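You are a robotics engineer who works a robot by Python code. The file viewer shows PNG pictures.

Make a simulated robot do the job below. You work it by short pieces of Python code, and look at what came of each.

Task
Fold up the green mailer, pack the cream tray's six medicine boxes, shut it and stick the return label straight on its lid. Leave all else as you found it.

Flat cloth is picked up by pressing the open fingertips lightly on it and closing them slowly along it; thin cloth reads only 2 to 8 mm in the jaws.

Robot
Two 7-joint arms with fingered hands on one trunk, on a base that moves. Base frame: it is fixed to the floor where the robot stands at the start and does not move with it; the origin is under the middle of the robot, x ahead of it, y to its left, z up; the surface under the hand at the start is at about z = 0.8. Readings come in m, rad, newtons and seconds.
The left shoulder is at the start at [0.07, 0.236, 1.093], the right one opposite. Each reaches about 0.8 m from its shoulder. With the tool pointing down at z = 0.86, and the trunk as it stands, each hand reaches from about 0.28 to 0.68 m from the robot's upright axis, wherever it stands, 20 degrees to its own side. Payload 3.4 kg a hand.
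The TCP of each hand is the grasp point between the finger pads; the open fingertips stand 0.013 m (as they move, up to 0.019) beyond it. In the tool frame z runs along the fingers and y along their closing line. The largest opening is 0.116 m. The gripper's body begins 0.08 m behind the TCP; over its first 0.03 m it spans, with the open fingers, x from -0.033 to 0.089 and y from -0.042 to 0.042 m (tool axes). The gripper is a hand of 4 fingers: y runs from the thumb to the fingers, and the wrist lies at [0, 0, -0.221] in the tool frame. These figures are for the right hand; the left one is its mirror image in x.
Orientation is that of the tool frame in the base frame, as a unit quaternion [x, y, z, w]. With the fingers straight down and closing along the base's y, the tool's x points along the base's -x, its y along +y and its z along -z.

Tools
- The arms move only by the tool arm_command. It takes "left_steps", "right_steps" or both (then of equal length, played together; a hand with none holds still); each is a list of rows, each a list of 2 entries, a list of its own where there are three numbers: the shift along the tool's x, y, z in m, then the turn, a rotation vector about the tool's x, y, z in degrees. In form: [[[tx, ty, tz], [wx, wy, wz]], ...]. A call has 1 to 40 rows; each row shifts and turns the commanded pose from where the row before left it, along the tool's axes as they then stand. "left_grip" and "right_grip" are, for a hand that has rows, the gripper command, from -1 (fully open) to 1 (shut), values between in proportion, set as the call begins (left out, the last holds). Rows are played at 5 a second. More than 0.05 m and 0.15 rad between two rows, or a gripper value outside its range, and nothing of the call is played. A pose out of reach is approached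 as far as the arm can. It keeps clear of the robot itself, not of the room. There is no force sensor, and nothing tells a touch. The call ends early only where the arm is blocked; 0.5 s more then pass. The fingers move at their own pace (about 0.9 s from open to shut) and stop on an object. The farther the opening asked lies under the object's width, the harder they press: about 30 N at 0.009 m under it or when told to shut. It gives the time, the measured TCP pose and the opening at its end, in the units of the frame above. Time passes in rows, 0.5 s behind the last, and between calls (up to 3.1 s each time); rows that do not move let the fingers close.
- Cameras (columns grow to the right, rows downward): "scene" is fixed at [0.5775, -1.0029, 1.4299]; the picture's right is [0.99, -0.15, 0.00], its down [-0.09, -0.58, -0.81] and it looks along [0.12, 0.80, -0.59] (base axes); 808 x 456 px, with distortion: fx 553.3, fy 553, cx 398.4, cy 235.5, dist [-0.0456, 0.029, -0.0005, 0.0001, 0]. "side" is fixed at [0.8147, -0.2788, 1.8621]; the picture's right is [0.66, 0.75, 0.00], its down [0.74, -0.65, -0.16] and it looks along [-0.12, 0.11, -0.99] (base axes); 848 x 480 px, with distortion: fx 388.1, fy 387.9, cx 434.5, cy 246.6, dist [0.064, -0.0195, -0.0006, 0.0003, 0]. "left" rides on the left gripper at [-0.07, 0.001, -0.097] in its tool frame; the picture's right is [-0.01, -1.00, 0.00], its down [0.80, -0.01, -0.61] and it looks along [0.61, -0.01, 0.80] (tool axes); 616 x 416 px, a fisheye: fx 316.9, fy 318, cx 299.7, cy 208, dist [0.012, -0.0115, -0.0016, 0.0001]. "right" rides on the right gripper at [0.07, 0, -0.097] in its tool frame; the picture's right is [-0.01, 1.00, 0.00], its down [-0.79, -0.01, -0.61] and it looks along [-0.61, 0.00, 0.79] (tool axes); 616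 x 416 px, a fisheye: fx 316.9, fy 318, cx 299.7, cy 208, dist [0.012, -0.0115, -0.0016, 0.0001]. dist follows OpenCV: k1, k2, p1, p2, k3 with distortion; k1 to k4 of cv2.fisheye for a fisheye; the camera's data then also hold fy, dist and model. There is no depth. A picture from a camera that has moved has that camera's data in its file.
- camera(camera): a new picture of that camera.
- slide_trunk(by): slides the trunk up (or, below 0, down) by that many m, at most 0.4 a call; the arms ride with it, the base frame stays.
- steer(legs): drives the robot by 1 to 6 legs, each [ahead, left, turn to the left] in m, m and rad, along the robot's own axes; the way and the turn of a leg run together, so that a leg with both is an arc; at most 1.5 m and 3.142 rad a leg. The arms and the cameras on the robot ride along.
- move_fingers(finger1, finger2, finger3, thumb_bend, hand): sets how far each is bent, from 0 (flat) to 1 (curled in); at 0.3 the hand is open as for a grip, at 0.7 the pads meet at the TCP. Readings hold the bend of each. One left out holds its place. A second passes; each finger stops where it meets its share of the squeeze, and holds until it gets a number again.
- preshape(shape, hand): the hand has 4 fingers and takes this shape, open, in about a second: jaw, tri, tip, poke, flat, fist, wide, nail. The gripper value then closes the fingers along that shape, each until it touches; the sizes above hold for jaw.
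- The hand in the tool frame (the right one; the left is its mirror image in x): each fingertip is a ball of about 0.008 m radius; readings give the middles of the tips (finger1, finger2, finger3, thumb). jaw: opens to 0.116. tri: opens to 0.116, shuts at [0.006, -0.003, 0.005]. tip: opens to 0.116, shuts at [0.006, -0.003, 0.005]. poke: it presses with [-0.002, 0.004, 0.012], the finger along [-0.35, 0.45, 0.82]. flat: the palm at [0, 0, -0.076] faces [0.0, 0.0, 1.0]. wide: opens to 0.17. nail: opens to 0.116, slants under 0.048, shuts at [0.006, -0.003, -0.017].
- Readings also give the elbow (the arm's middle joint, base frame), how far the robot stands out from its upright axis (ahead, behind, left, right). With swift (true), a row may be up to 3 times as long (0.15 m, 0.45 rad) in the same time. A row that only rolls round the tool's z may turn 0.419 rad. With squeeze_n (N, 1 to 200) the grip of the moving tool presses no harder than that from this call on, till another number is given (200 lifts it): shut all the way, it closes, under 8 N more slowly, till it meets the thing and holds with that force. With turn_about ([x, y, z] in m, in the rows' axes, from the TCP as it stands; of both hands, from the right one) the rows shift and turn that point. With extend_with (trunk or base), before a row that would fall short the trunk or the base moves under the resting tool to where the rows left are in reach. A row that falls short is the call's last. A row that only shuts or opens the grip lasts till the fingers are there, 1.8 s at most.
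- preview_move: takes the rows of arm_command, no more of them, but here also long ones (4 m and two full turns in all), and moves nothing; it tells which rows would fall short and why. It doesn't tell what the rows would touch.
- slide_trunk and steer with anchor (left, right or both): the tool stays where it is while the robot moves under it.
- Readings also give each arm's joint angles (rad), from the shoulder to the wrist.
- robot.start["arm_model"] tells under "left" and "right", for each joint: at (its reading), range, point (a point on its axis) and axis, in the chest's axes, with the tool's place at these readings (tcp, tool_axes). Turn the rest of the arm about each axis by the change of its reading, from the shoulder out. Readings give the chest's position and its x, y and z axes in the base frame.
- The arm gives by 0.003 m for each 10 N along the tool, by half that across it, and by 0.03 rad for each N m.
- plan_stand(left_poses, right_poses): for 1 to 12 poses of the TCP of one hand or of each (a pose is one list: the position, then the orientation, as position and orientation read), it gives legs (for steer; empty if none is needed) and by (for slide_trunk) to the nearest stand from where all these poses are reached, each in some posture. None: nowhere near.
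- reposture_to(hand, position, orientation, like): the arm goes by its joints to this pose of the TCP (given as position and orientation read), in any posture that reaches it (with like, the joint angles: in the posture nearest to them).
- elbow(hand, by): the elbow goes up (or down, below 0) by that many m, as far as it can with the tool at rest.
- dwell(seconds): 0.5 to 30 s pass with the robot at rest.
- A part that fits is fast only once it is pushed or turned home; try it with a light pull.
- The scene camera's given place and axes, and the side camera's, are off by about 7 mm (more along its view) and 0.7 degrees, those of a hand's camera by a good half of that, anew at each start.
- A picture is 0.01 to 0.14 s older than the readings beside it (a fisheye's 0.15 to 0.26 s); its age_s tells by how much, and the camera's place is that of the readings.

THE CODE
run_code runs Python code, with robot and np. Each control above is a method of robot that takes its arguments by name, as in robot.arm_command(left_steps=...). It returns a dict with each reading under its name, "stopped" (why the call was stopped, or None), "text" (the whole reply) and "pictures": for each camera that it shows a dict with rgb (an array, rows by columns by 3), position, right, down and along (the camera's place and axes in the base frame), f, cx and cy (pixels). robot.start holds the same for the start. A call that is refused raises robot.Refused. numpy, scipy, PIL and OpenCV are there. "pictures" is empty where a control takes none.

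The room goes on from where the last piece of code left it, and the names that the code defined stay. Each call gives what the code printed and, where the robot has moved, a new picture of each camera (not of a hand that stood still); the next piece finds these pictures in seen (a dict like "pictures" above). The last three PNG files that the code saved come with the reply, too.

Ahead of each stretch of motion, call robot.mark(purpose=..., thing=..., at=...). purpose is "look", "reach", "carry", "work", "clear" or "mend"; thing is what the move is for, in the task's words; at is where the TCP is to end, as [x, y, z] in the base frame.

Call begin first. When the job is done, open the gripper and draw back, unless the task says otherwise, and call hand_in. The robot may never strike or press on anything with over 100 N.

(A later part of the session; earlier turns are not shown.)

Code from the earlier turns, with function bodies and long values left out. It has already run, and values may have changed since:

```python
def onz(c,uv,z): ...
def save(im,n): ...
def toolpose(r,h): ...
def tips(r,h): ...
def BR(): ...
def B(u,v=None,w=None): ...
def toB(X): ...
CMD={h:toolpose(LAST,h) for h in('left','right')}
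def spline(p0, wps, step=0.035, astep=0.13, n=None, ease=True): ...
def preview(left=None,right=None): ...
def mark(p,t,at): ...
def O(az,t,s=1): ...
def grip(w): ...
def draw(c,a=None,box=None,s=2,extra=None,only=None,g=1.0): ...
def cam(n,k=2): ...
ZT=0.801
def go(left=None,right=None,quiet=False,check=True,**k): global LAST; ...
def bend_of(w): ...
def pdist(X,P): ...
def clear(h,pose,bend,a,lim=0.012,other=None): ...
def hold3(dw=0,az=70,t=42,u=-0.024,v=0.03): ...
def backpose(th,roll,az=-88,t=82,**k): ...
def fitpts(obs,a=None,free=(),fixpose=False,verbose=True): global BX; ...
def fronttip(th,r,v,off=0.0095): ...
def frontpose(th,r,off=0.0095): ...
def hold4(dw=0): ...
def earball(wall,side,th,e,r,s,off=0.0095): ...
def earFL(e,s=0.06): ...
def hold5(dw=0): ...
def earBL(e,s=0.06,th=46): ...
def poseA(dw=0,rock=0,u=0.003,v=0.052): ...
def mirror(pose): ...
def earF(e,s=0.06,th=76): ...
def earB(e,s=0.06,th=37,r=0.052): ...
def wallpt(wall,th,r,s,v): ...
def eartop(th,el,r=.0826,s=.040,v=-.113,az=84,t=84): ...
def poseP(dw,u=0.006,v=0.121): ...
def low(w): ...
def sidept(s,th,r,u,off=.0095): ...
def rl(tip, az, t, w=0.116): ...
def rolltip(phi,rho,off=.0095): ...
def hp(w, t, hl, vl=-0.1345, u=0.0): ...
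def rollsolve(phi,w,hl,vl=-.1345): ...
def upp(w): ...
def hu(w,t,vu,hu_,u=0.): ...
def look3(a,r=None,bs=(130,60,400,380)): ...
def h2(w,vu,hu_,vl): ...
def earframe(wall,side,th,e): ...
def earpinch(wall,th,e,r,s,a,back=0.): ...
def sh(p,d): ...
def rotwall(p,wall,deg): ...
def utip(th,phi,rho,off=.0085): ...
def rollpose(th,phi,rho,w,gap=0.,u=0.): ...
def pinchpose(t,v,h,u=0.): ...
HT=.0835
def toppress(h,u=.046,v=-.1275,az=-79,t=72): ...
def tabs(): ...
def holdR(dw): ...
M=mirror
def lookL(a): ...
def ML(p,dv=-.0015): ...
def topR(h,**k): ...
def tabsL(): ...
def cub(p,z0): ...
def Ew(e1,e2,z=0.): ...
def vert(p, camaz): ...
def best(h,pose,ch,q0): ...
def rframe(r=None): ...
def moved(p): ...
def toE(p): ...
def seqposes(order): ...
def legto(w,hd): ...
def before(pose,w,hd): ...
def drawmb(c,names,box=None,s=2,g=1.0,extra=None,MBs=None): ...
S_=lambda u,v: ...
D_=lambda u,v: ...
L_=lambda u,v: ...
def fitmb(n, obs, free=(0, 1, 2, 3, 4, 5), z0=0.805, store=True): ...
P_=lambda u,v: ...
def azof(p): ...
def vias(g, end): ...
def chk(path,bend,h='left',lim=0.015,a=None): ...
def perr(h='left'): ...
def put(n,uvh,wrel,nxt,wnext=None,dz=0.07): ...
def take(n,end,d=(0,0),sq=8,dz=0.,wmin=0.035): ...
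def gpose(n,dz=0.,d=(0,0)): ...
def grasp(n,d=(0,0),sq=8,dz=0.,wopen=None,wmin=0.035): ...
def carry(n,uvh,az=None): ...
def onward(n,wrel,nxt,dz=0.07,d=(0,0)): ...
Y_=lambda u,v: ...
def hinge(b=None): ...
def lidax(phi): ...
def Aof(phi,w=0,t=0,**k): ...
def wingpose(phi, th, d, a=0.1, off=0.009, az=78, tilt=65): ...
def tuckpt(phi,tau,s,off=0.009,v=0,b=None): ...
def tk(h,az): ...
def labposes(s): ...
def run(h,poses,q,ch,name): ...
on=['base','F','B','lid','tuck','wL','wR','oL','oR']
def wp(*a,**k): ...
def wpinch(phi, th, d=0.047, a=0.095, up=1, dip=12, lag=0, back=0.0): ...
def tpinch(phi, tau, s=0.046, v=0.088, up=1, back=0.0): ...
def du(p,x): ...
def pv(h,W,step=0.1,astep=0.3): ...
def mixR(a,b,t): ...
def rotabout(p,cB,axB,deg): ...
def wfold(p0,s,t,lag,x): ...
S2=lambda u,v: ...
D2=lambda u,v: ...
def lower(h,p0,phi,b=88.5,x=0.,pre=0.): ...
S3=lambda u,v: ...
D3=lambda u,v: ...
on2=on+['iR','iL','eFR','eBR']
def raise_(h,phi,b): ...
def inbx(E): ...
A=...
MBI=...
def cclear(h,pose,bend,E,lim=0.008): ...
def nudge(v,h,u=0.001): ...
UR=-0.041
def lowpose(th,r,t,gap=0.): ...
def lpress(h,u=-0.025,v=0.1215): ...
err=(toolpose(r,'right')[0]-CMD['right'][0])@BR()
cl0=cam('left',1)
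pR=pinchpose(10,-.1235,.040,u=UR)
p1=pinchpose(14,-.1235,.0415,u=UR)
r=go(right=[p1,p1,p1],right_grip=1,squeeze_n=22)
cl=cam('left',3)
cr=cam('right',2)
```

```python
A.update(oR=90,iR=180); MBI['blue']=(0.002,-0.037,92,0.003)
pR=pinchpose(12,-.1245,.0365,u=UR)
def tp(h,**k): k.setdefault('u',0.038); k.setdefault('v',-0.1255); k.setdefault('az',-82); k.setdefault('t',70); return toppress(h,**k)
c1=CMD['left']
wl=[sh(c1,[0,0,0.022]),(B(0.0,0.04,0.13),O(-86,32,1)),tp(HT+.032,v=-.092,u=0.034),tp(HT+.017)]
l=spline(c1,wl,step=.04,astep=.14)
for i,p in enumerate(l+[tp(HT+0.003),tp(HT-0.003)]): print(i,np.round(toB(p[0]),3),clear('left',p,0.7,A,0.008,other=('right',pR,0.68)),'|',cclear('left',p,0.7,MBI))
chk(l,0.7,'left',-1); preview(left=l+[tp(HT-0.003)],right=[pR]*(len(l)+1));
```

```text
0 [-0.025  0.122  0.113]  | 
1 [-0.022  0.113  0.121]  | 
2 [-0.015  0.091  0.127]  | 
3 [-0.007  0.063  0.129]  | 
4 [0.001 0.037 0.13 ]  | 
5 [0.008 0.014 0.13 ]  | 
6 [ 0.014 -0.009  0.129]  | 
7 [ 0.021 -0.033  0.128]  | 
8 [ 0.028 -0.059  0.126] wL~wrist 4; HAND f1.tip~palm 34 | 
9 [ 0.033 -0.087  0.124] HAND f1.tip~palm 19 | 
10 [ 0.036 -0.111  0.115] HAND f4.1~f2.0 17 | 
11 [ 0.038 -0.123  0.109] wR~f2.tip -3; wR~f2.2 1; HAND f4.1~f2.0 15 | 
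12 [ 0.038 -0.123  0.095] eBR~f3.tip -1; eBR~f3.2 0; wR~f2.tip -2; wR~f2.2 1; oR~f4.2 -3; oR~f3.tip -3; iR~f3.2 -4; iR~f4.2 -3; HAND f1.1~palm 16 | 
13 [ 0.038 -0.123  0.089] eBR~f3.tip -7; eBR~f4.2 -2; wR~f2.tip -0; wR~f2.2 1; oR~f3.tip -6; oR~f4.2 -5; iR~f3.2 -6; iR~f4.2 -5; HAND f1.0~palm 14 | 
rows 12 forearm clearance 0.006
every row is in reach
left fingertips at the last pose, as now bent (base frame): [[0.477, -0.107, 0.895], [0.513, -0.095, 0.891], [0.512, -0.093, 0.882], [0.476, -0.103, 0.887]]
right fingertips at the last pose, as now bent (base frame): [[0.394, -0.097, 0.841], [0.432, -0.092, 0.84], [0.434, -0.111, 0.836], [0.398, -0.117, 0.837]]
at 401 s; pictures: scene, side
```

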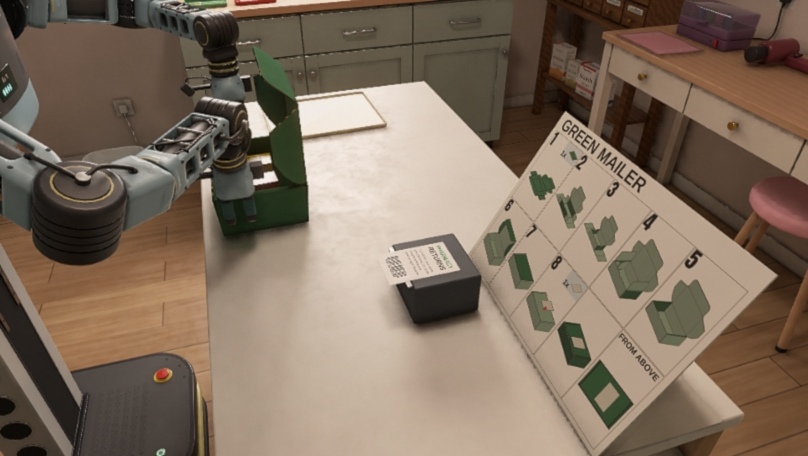

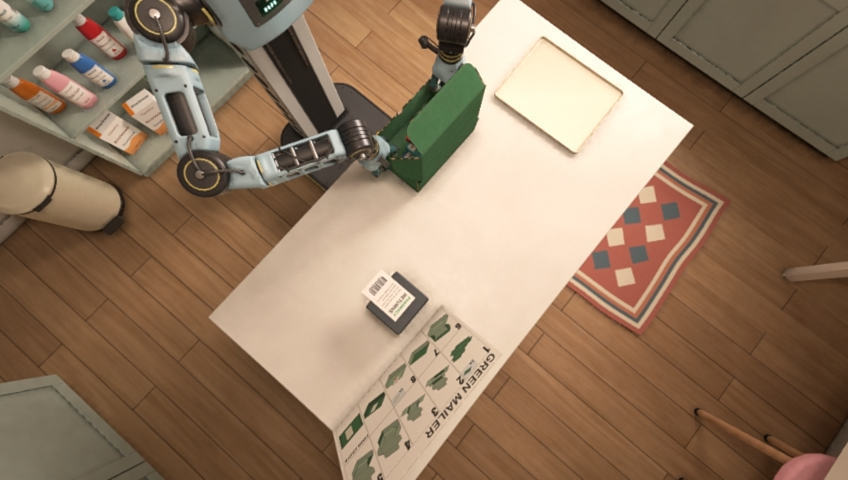

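```python
def tp(h,**k): k.setdefault('u',0.036); k.setdefault('v',-0.1255); k.setdefault('az',-78); k.setdefault('t',70); return toppress(h,**k)
wl=[sh(c1,[0,0,0.022]),(B(-0.005,0.04,0.13),O(-82,32,1)),tp(HT+.032,v=-.088,u=0.027,az=-77,t=66),tp(HT+.017)]
l=spline(c1,wl,step=.04,astep=.14); chk(l,0.7,'left',0.004); print([clear('left',p,0.7,A,-1,other=('right',pR,0.68)) for p in l[-4:]+[tp(HT-0.003)]])
mark('mend','green mailer right wall top',tp(HT+0.003)[0])
r=go(left=l,right=spline(CMD['right'],[pR],n=3),squeeze_n=12,quiet=True)
i0=np.hstack([draw(cam('left',2),None,(380,0,616,260),3,g=0.55),draw(cam('right',2),None,(300,60,500,320),3,g=0.55)]); print(np.round(toB(tips(r,'left')),4),np.round(toB(tips(r,'right')),4))
r=go(left=[tp(HT+h) for h in(.011,.007,.004,.001,-.001)]); print(np.round(toB(tips(r,'left')),4),np.round(toB(tips(r,'right')),4))
cl=cam('left',3); cr=cam('right',3)
i1=np.hstack([draw(cl,None,(380,0,616,260),3,g=0.55),draw(cr,None,(300,60,500,320),3,g=0.55)]); save(i0,'a.png'); save(i1,'b.png'); save(draw(cl,A,None,2,g=0.55,only=on2),'c.png')
```

```text
10 [ 0.036 -0.123  0.109] wR~f2.tip -1; wR~f2.2 4
rows 11 forearm clearance 0.031
['HAND f1.tip~f2.0 33', 'HAND f1.tip~palm 14', 'HAND f4.1~f2.0 12', 'HAND f4.0~f2.0 10', 'HAND f1.0~palm 11']
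[[ 0.0204 -0.134   0.1148]
 [ 0.0574 -0.1247  0.1121]
 [ 0.0569 -0.1214  0.1026]
 [ 0.0192 -0.1289  0.1059]] [[-0.0606 -0.1101  0.0393]
 [-0.0225 -0.11    0.0376]
 [-0.0225 -0.1297  0.0351]
 [-0.0596 -0.1307  0.0349]]
left at [ 0.4919 -0.0943  0.8956] box [ 0.0379 -0.1221  0.0946] err mm [2.3 1.2 3.8] deg 0.4 w 0.0 q [ 0.71  0.44 -1.07  1.48  1.78 -0.59 -1.07]
[[ 0.0204 -0.1343  0.1021]
 [ 0.0584 -0.1259  0.0992]
 [ 0.0571 -0.1207  0.0907]
 [ 0.0207 -0.1278  0.0938]] [[-0.0608 -0.11    0.0389]
 [-0.0227 -0.11    0.0373]
 [-0.0227 -0.1297  0.0349]
 [-0.0598 -0.1307  0.0345]]
at 406 s; pictures: scene, right, left, side, a.png, b.png, c.png
```

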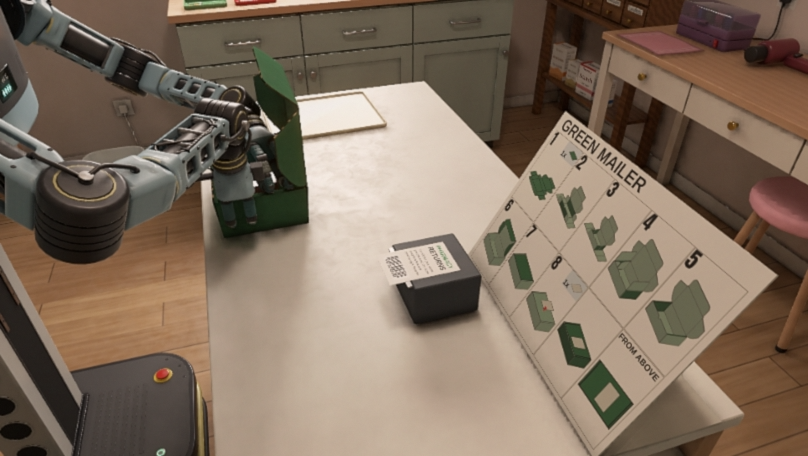

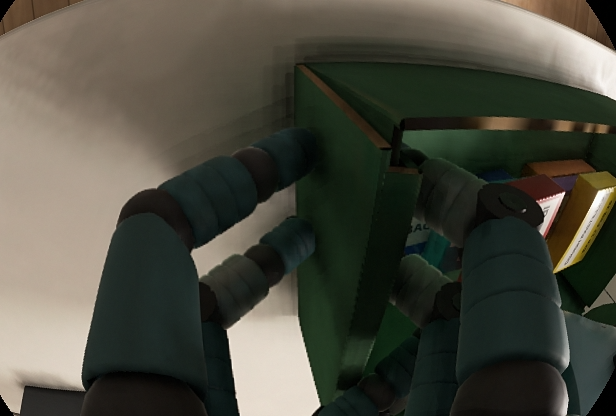

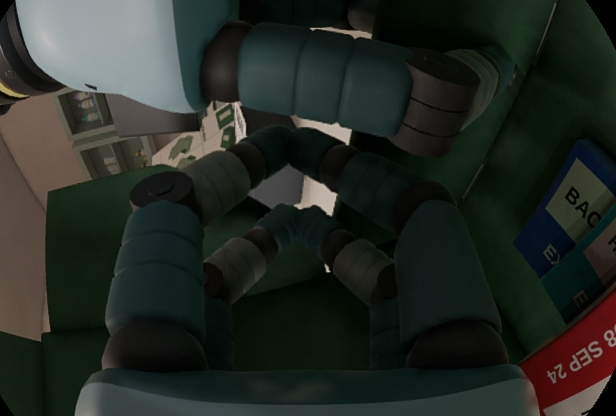

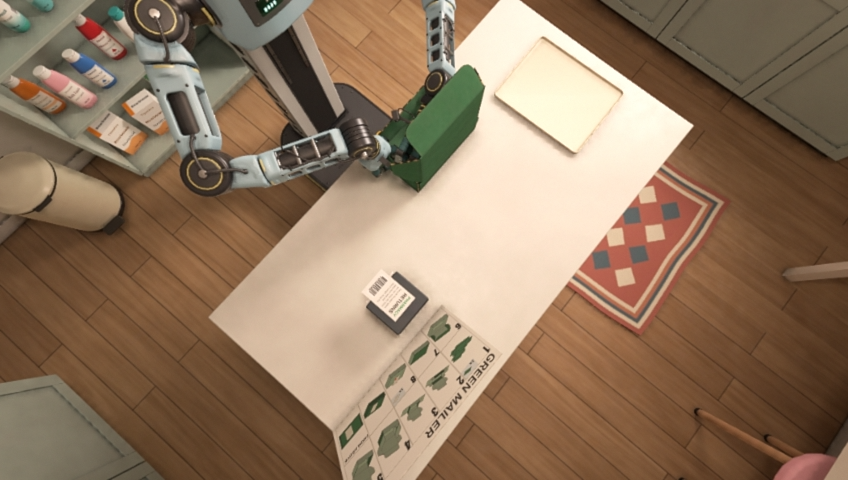

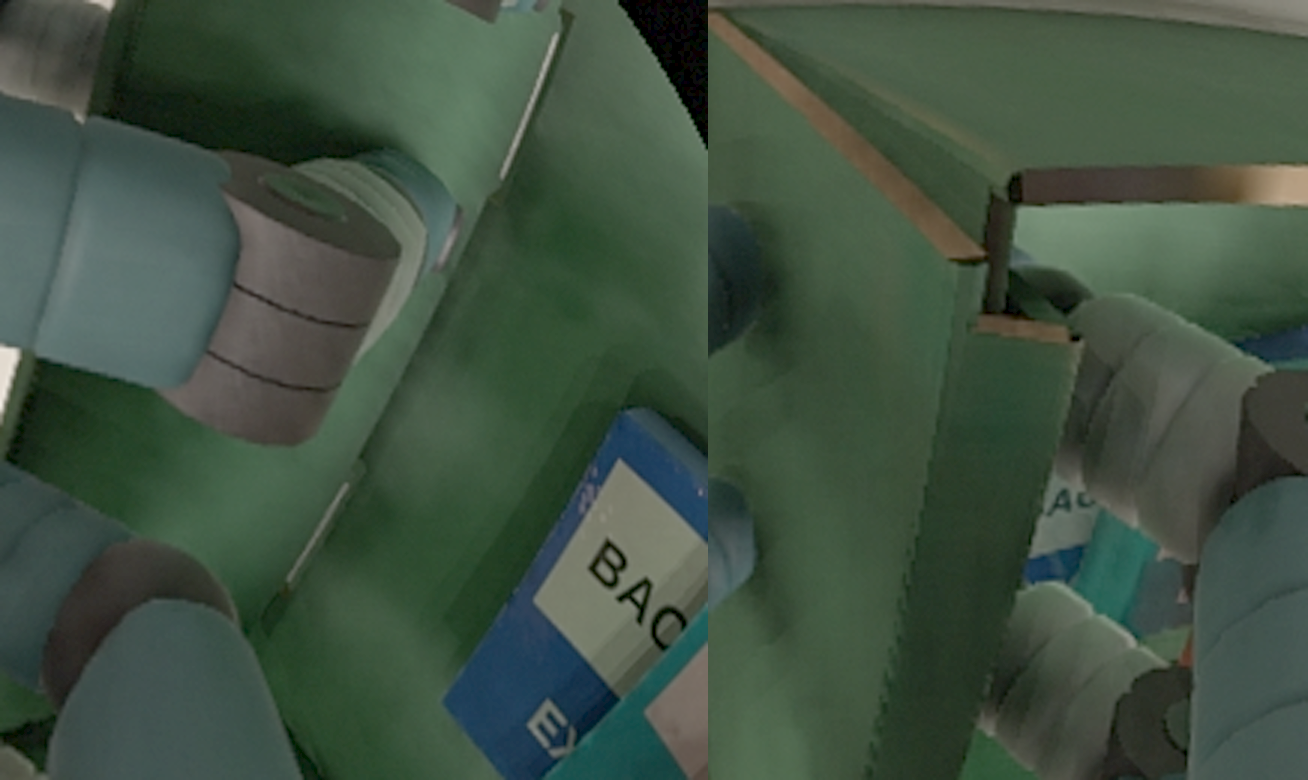

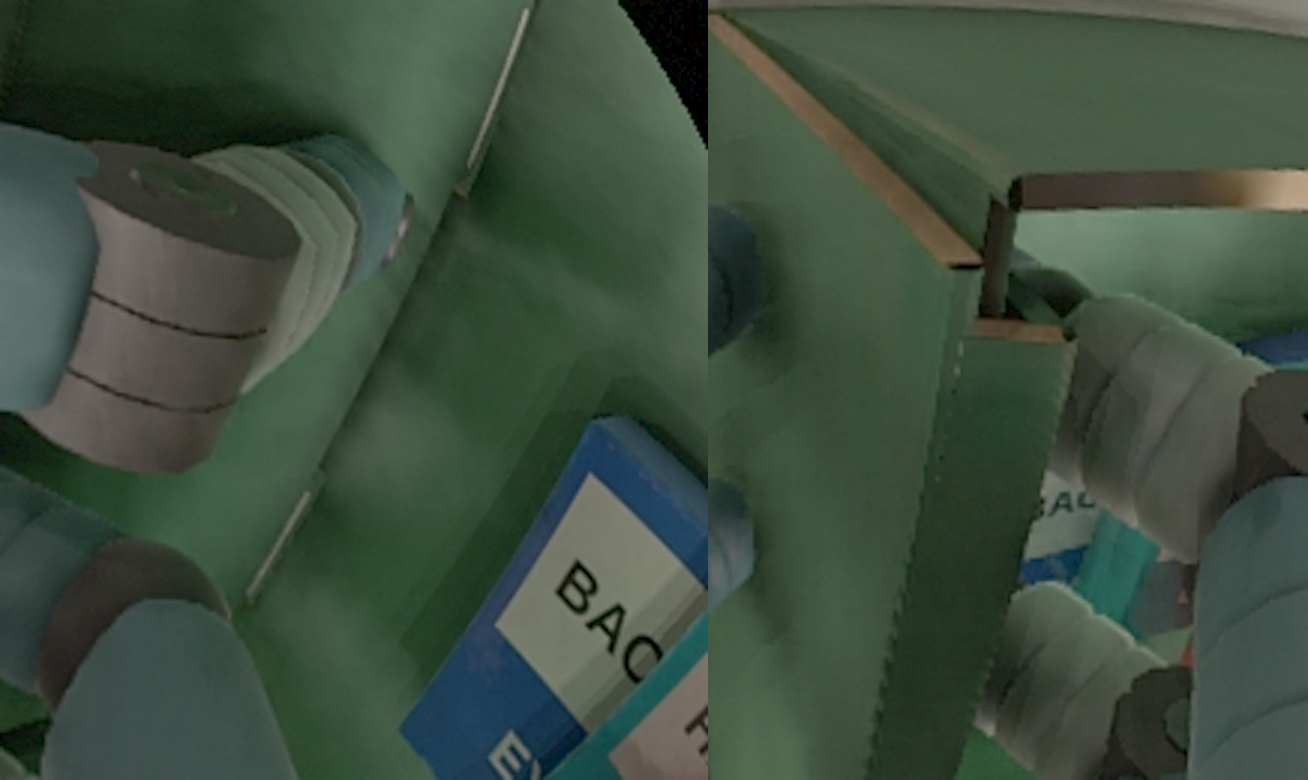

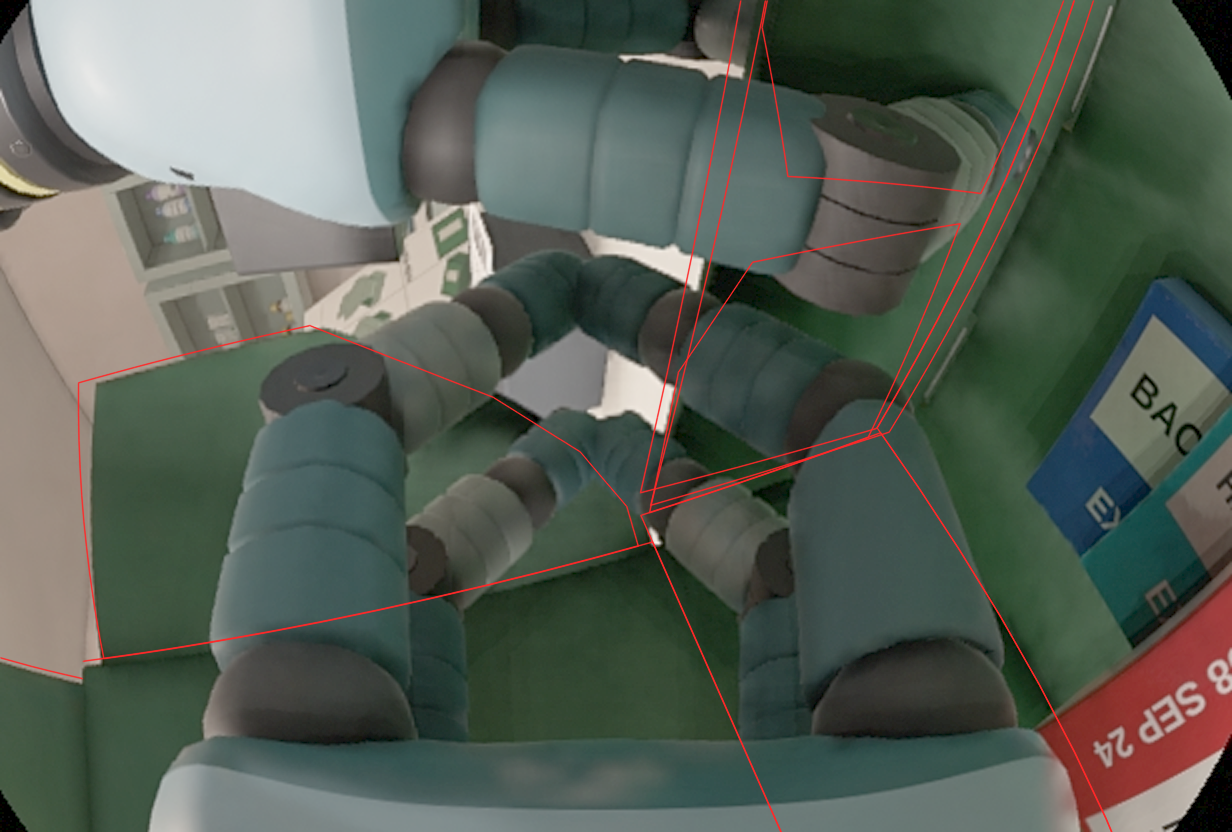

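```python
p3=pinchpose(11,-.1225,.039,u=UR)
mark('mend','green mailer right tabs',tp(HT+0.02)[0])
r=go(left=[tp(HT-0.003),tp(HT-0.004),tp(HT-0.004)],right=[CMD['right'],p3,p3],right_grip=grip(.028),squeeze_n=200)
def tabpic(): return np.hstack([draw(cam('left',3),None,(420,0,616,230),3,g=0.55),draw(cam('right',2),None,(290,50,470,280),3,g=0.55)])
i0=tabpic()
r=go(left=[tp(HT+h) for h in(.001,.006,.011,.016,.019)]); print(np.round(toB(tips(r,'right')),4))
i1=tabpic(); save(i0,'a.png'); save(i1,'b.png')
```

```text
left at [ 0.4918 -0.0949  0.8944] box [ 0.0377 -0.1226  0.0934] err mm [2.1 0.6 5.6] deg 0.4 w 0.0 q [ 0.7   0.43 -1.06  1.47  1.78 -0.59 -1.08]
right at [ 0.4141 -0.1075  0.8416] box [-0.041  -0.1234  0.0406] err mm [-0.  -0.4 -1.3] deg 0.1 w 0.0288 q [ 1.05  0.7  -1.37  1.84  1.24 -1.37 -0.48]
left at [ 0.4912 -0.0952  0.91  ] box [ 0.037  -0.1228  0.109 ] err mm [ 1.5  0.4 -1.8] deg 0.2 w 0.0 q [ 0.74  0.46 -1.07  1.52  1.74 -0.59 -0.99]
[[-0.058  -0.101   0.0419]
 [-0.0204 -0.1004  0.0399]
 [-0.0204 -0.1448  0.0334]
 [-0.0578 -0.1438  0.0331]]
at 409 s; pictures: scene, right, left, side, a.png, b.png
```

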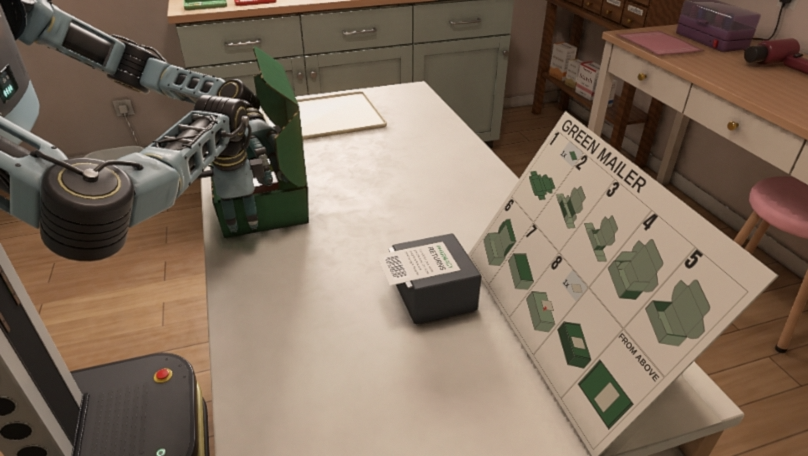

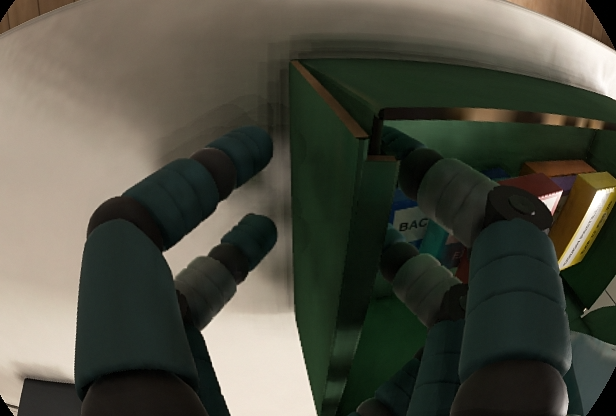

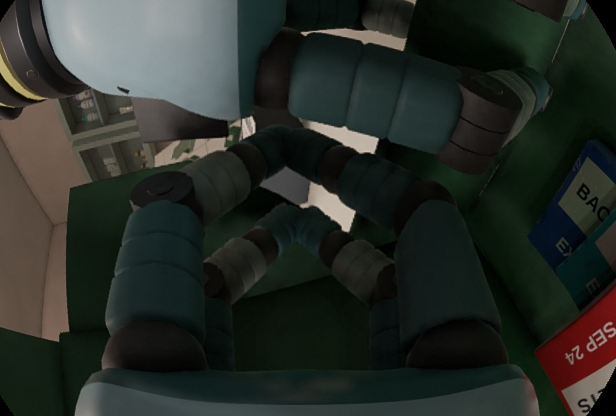

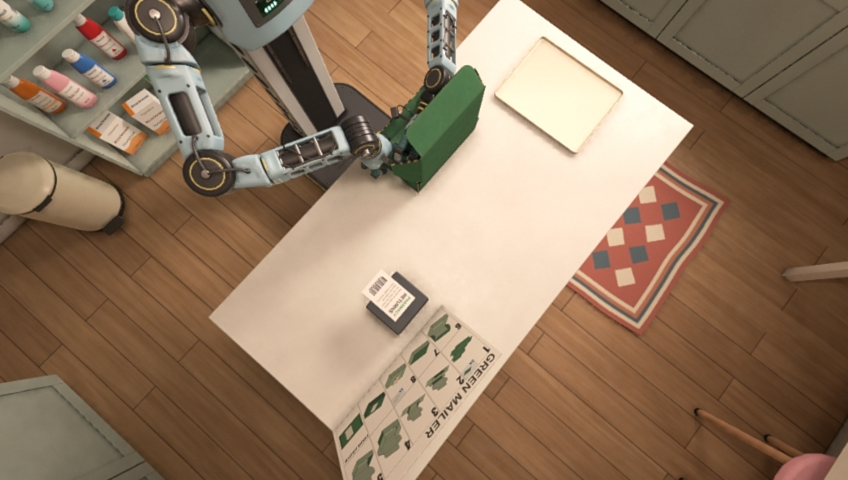

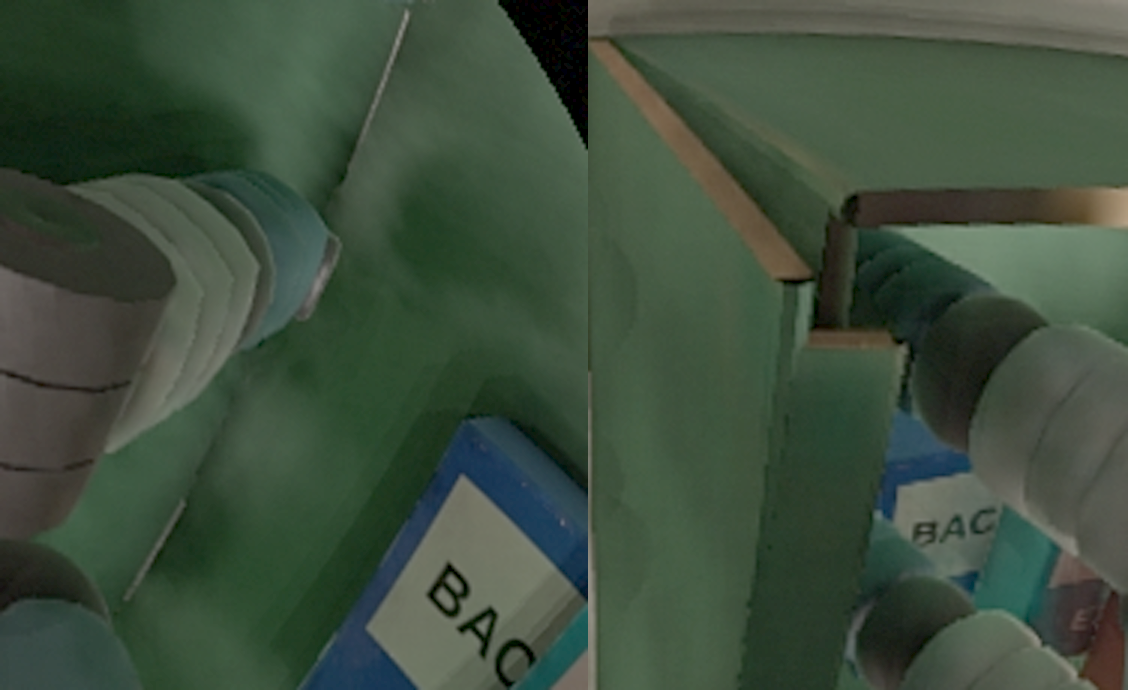

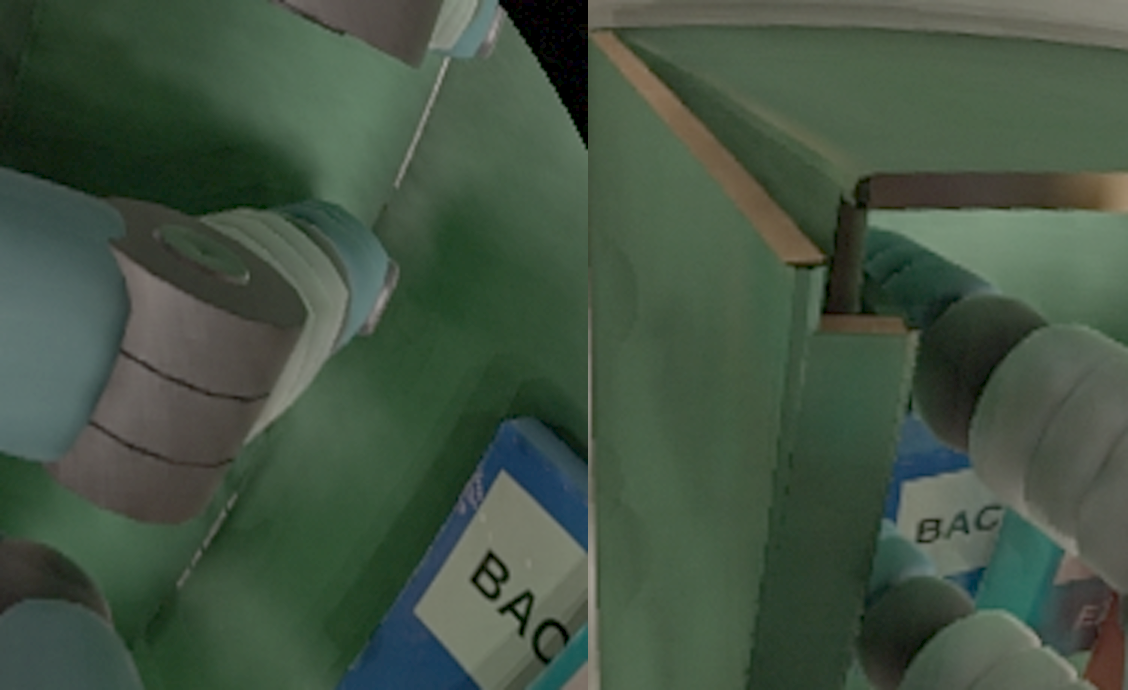

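```python
cs=cam('scene',3); cd=cam('side',3); cl=cam('left',2); cr=cam('right',2)
im1=draw(cd,A,(355,50,515,210),5,g=0.7,only=on); im2=draw(cs,A,(180,40,340,240),4,g=0.7,only=on); save(np.hstack([im1,im2]),'c.png')
PHI=180-A['B']-A['lid']; print(PHI,A)
def wq(phi,th,back=0.,lag=0.): return wpinch(phi,th,d=0.044,a=0.112,up=-1,dip=46,lag=lag,back=back)
c0,c1=CMD['right'],CMD['left']
bR=wq(PHI,A['wR'],0.05); pR=wq(PHI,A['wR']); bL=M(wq(PHI,A['wL'],0.05)); pL=M(wq(PHI,A['wL']))
Rs=[c0,sh(c0,[0,-0.006,0.06]),(sh(c0,[-0.004,-0.025,0.115])[0],mixR(c0[1],bR[1],0.5)),bR,pR]
Ls=[sh(c1,[-0.008,0.04,0.01]),(sh(c1,[-0.04,0.13,0.04])[0],mixR(c1[1],bL[1],0.12)),(B(-0.025,0.12,0.185),mixR(c1[1],bL[1],0.6)),sh(bL,[-0.004,0,0]),pL]
l=spline(c1,Ls,step=0.04); r_=[c0]*3+spline(c0,Rs[1:],n=len(l)-3)
for i,(p,q) in enumerate(zip(l,r_)):
    s=clear('left',p,0.6,A,0.008,other=('right',q,0.6))+' | '+clear('right',q,0.6,A,0.006)
    print(i,np.round(toB(p[0]),3),np.round(toB(q[0]),3),s)
chk(l,0.6,'left',-1); chk(r_,0.6,'right',-1); preview(l,r_)
def closeseq(th0): return [wq(PHI,th0+(100-th0)*f,lag=8*f) for f in(0.33,0.66,1)]+[wq(f,100,lag=8) for f in(80,70,60,52,44)]
pv('right',Rs[1:]+closeseq(A['wR'])); pv('left',Ls+[M(p) for p in closeseq(A['wL'])])
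for f in(90,70,55,48,44,40): print(f,clear('right',wq(f,100,lag=8),0.69,Aof(f,100,46),0.014,other=('left',M(wq(f,100,lag=8)),0.69)),cclear('right',wq(f,100,lag=8),0.69,MBI))
```

```text
90 {'F': 86, 'B': 84, 'lid': 6, 'eFL': 90, 'eFR': 90, 'eBL': 90, 'eBR': 90, 'oR': 90, 'iR': 180, 'oL': 90, 'iL': 180, 'wL': np.float64(45.44674068886331), 'wR': np.float64(57.62269753167916), 'tuck': 46}
0 [ 0.032 -0.103  0.116] [-0.041 -0.123  0.042] HAND f4.1~f2.0 10 | 
1 [ 0.022 -0.066  0.126] [-0.041 -0.123  0.042] HAND f4.tip~f2.0 16 | 
2 [ 0.008 -0.029  0.139] [-0.041 -0.123  0.042]  | 
3 [-0.004  0.004  0.15 ] [-0.041 -0.125  0.062]  | 
4 [-0.01   0.03   0.158] [-0.041 -0.128  0.092]  | 
5 [-0.017  0.054  0.166] [-0.041 -0.131  0.113]  | 
6 [-0.022  0.075  0.173] [-0.043 -0.136  0.128]  | 
7 [-0.025  0.095  0.179] [-0.044 -0.142  0.141]  | 
8 [-0.026  0.114  0.184] [-0.045 -0.146  0.152]  | 
9 [-0.022  0.132  0.187] [-0.044 -0.15   0.164]  | 
10 [-0.015  0.151  0.191] [-0.034 -0.155  0.177]  | 
11 [-0.005  0.169  0.194] [-0.019 -0.16   0.188]  | 
12 [0.007 0.18  0.195] [-0.001 -0.164  0.195]  | 
13 [0.021 0.18  0.196] [ 0.019 -0.162  0.196]  | 
14 [0.044 0.159 0.196] [ 0.039 -0.147  0.196]  | 
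15 [0.056 0.147 0.196] [ 0.05  -0.139  0.196]  | 
rows 16 forearm clearance 0.021
rows 16 forearm clearance 0.044
every row is in reach
left fingertips at the last pose, as now bent (base frame): [[0.456, 0.173, 0.98], [0.479, 0.159, 1.006], [0.484, 0.166, 1.007], [0.459, 0.181, 0.983]]
right fingertips at the last pose, as now bent (base frame): [[0.484, -0.099, 0.98], [0.505, -0.081, 1.006], [0.534, -0.114, 1.006], [0.514, -0.132, 0.981]]
right 21 every row is in reach
right 
left 27 every row is in reach
left 
90 wR~f3.tip -1; wR~f1.tip -1 
70 wR~f3.tip -1; wR~f1.tip -1 
55 wR~f3.tip -1; wR~f1.tip -1 
48 wR~f3.tip -1; wR~f1.tip -1 
44 wR~f3.tip -1; wR~f1.tip -1 
40 F~f1.0 5; F~f4.0 9; eFR~f4.0 10; eFR~f4.1 11; wR~f3.tip -1; wR~f1.tip -1; oR~f4.1 8; oR~f4.0 8; iR~f4.2 10; iR~f4.1 10
at 409 s; pictures: scene, side, c.png
```

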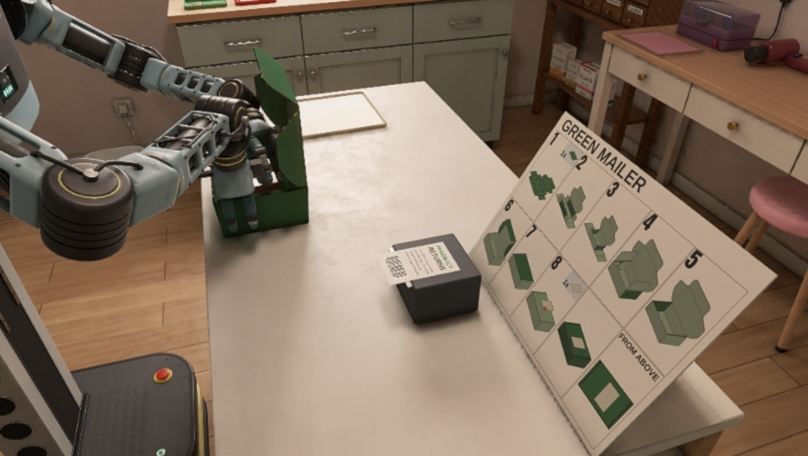

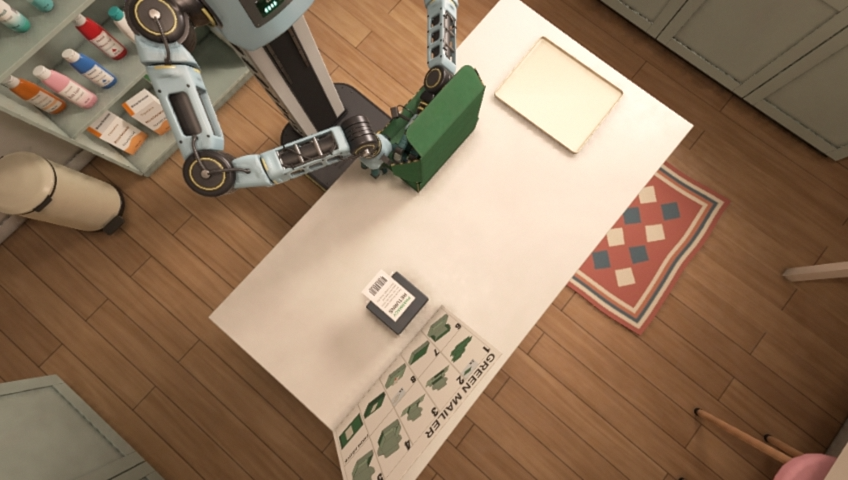

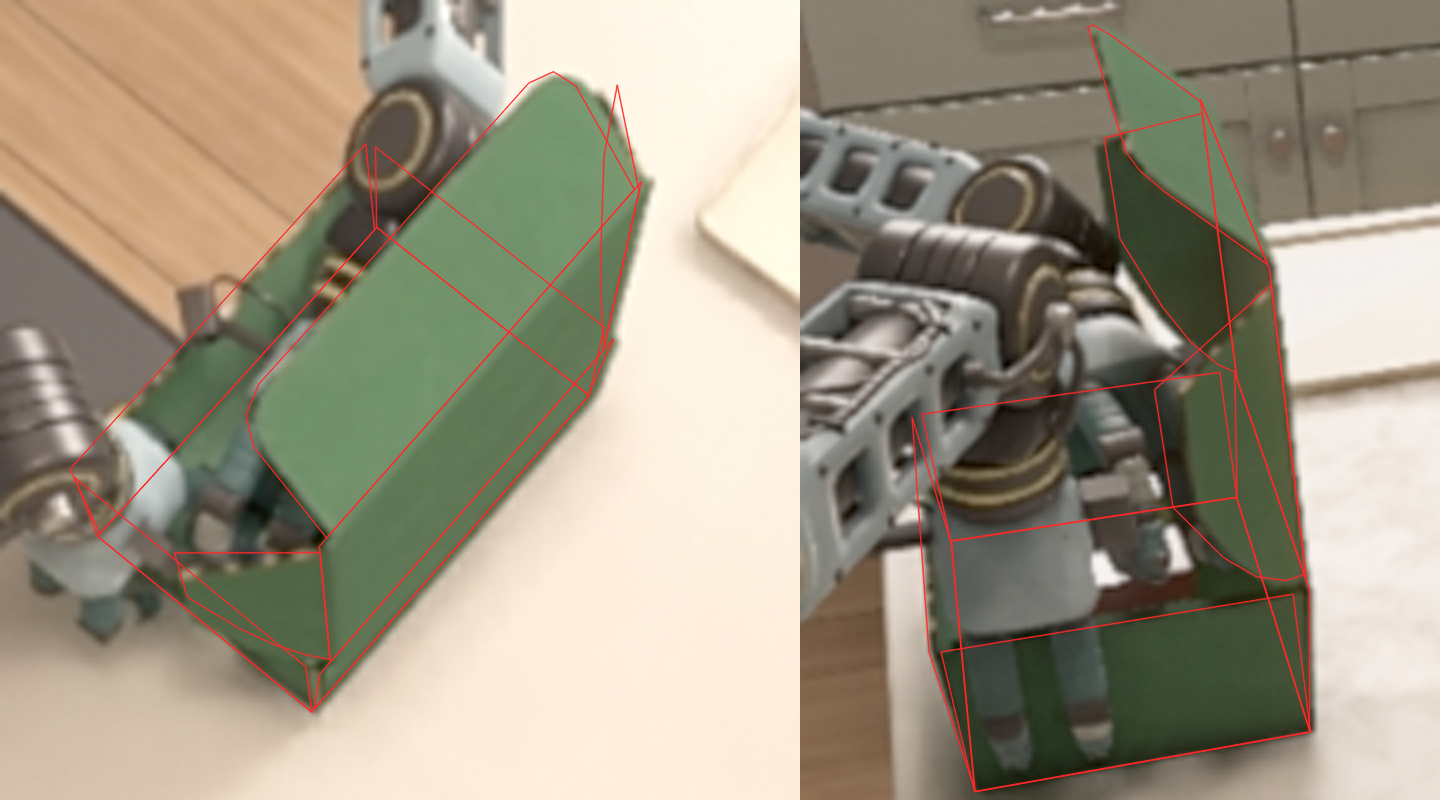

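```python
A.update(wL=49,wR=49)
bR=wq(PHI,49,0.05); pR=wq(PHI,49); bL=M(bR); pL=M(pR)
Rs=[sh(c0,[0,-0.006,0.06]),(sh(c0,[-0.004,-0.025,0.115])[0],mixR(c0[1],bR[1],0.5)),bR,pR]
Ls=[sh(c1,[-0.008,0.04,0.01]),(sh(c1,[-0.04,0.13,0.04])[0],mixR(c1[1],bL[1],0.12)),(B(-0.028,0.12,0.185),mixR(c1[1],bL[1],0.6)),sh(bL,[-0.004,0,0]),pL]
l=spline(c1,Ls,step=0.04); r_=spline(c0,Rs,n=len(l)-3)
chk(l[3:],bend_of(0.045),'left',0.006); chk(r_,bend_of(0.045),'right',0.006)
mark('reach','green mailer lid wings',pR[0])
go(left=l[:3],quiet=True)
r=go(left=l[3:],right=r_,left_grip=grip(0.045),right_grip=grip(0.045))
cl=cam('left',2); cr=cam('right',2); cd=cam('side',3); cs=cam('scene',3)
save(draw(cl,A,None,2,g=0.6,only=on),'a.png'); save(draw(cr,A,None,2,g=0.6,only=on),'b.png')
im1=draw(cd,A,(355,50,515,210),5,g=0.7,only=on); im2=draw(cs,A,(180,40,340,240),4,g=0.7,only=on); save(np.hstack([im1,im2]),'c.png')
```

```text
rows 13 forearm clearance 0.055
rows 13 forearm clearance 0.059
left at [0.4685 0.1716 0.996 ] box [0.0546 0.1443 0.195 ] err mm [ 0.8 -0.3 -0.9] deg 0.1 w 0.0444 q [ 0.83  1.15 -0.85  2.08  1.26 -0.96 -1.47]
right at [ 0.5114 -0.113   0.9962] box [ 0.0543 -0.1435  0.1952] err mm [ 0.5  1.2 -0.7] deg 0.4 w 0.0459 q [ 1.15  1.01 -1.21  2.08  1.12 -0.95 -1.19]
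at 414 s; pictures: scene, right, left, side, a.png, b.png, c.png
```

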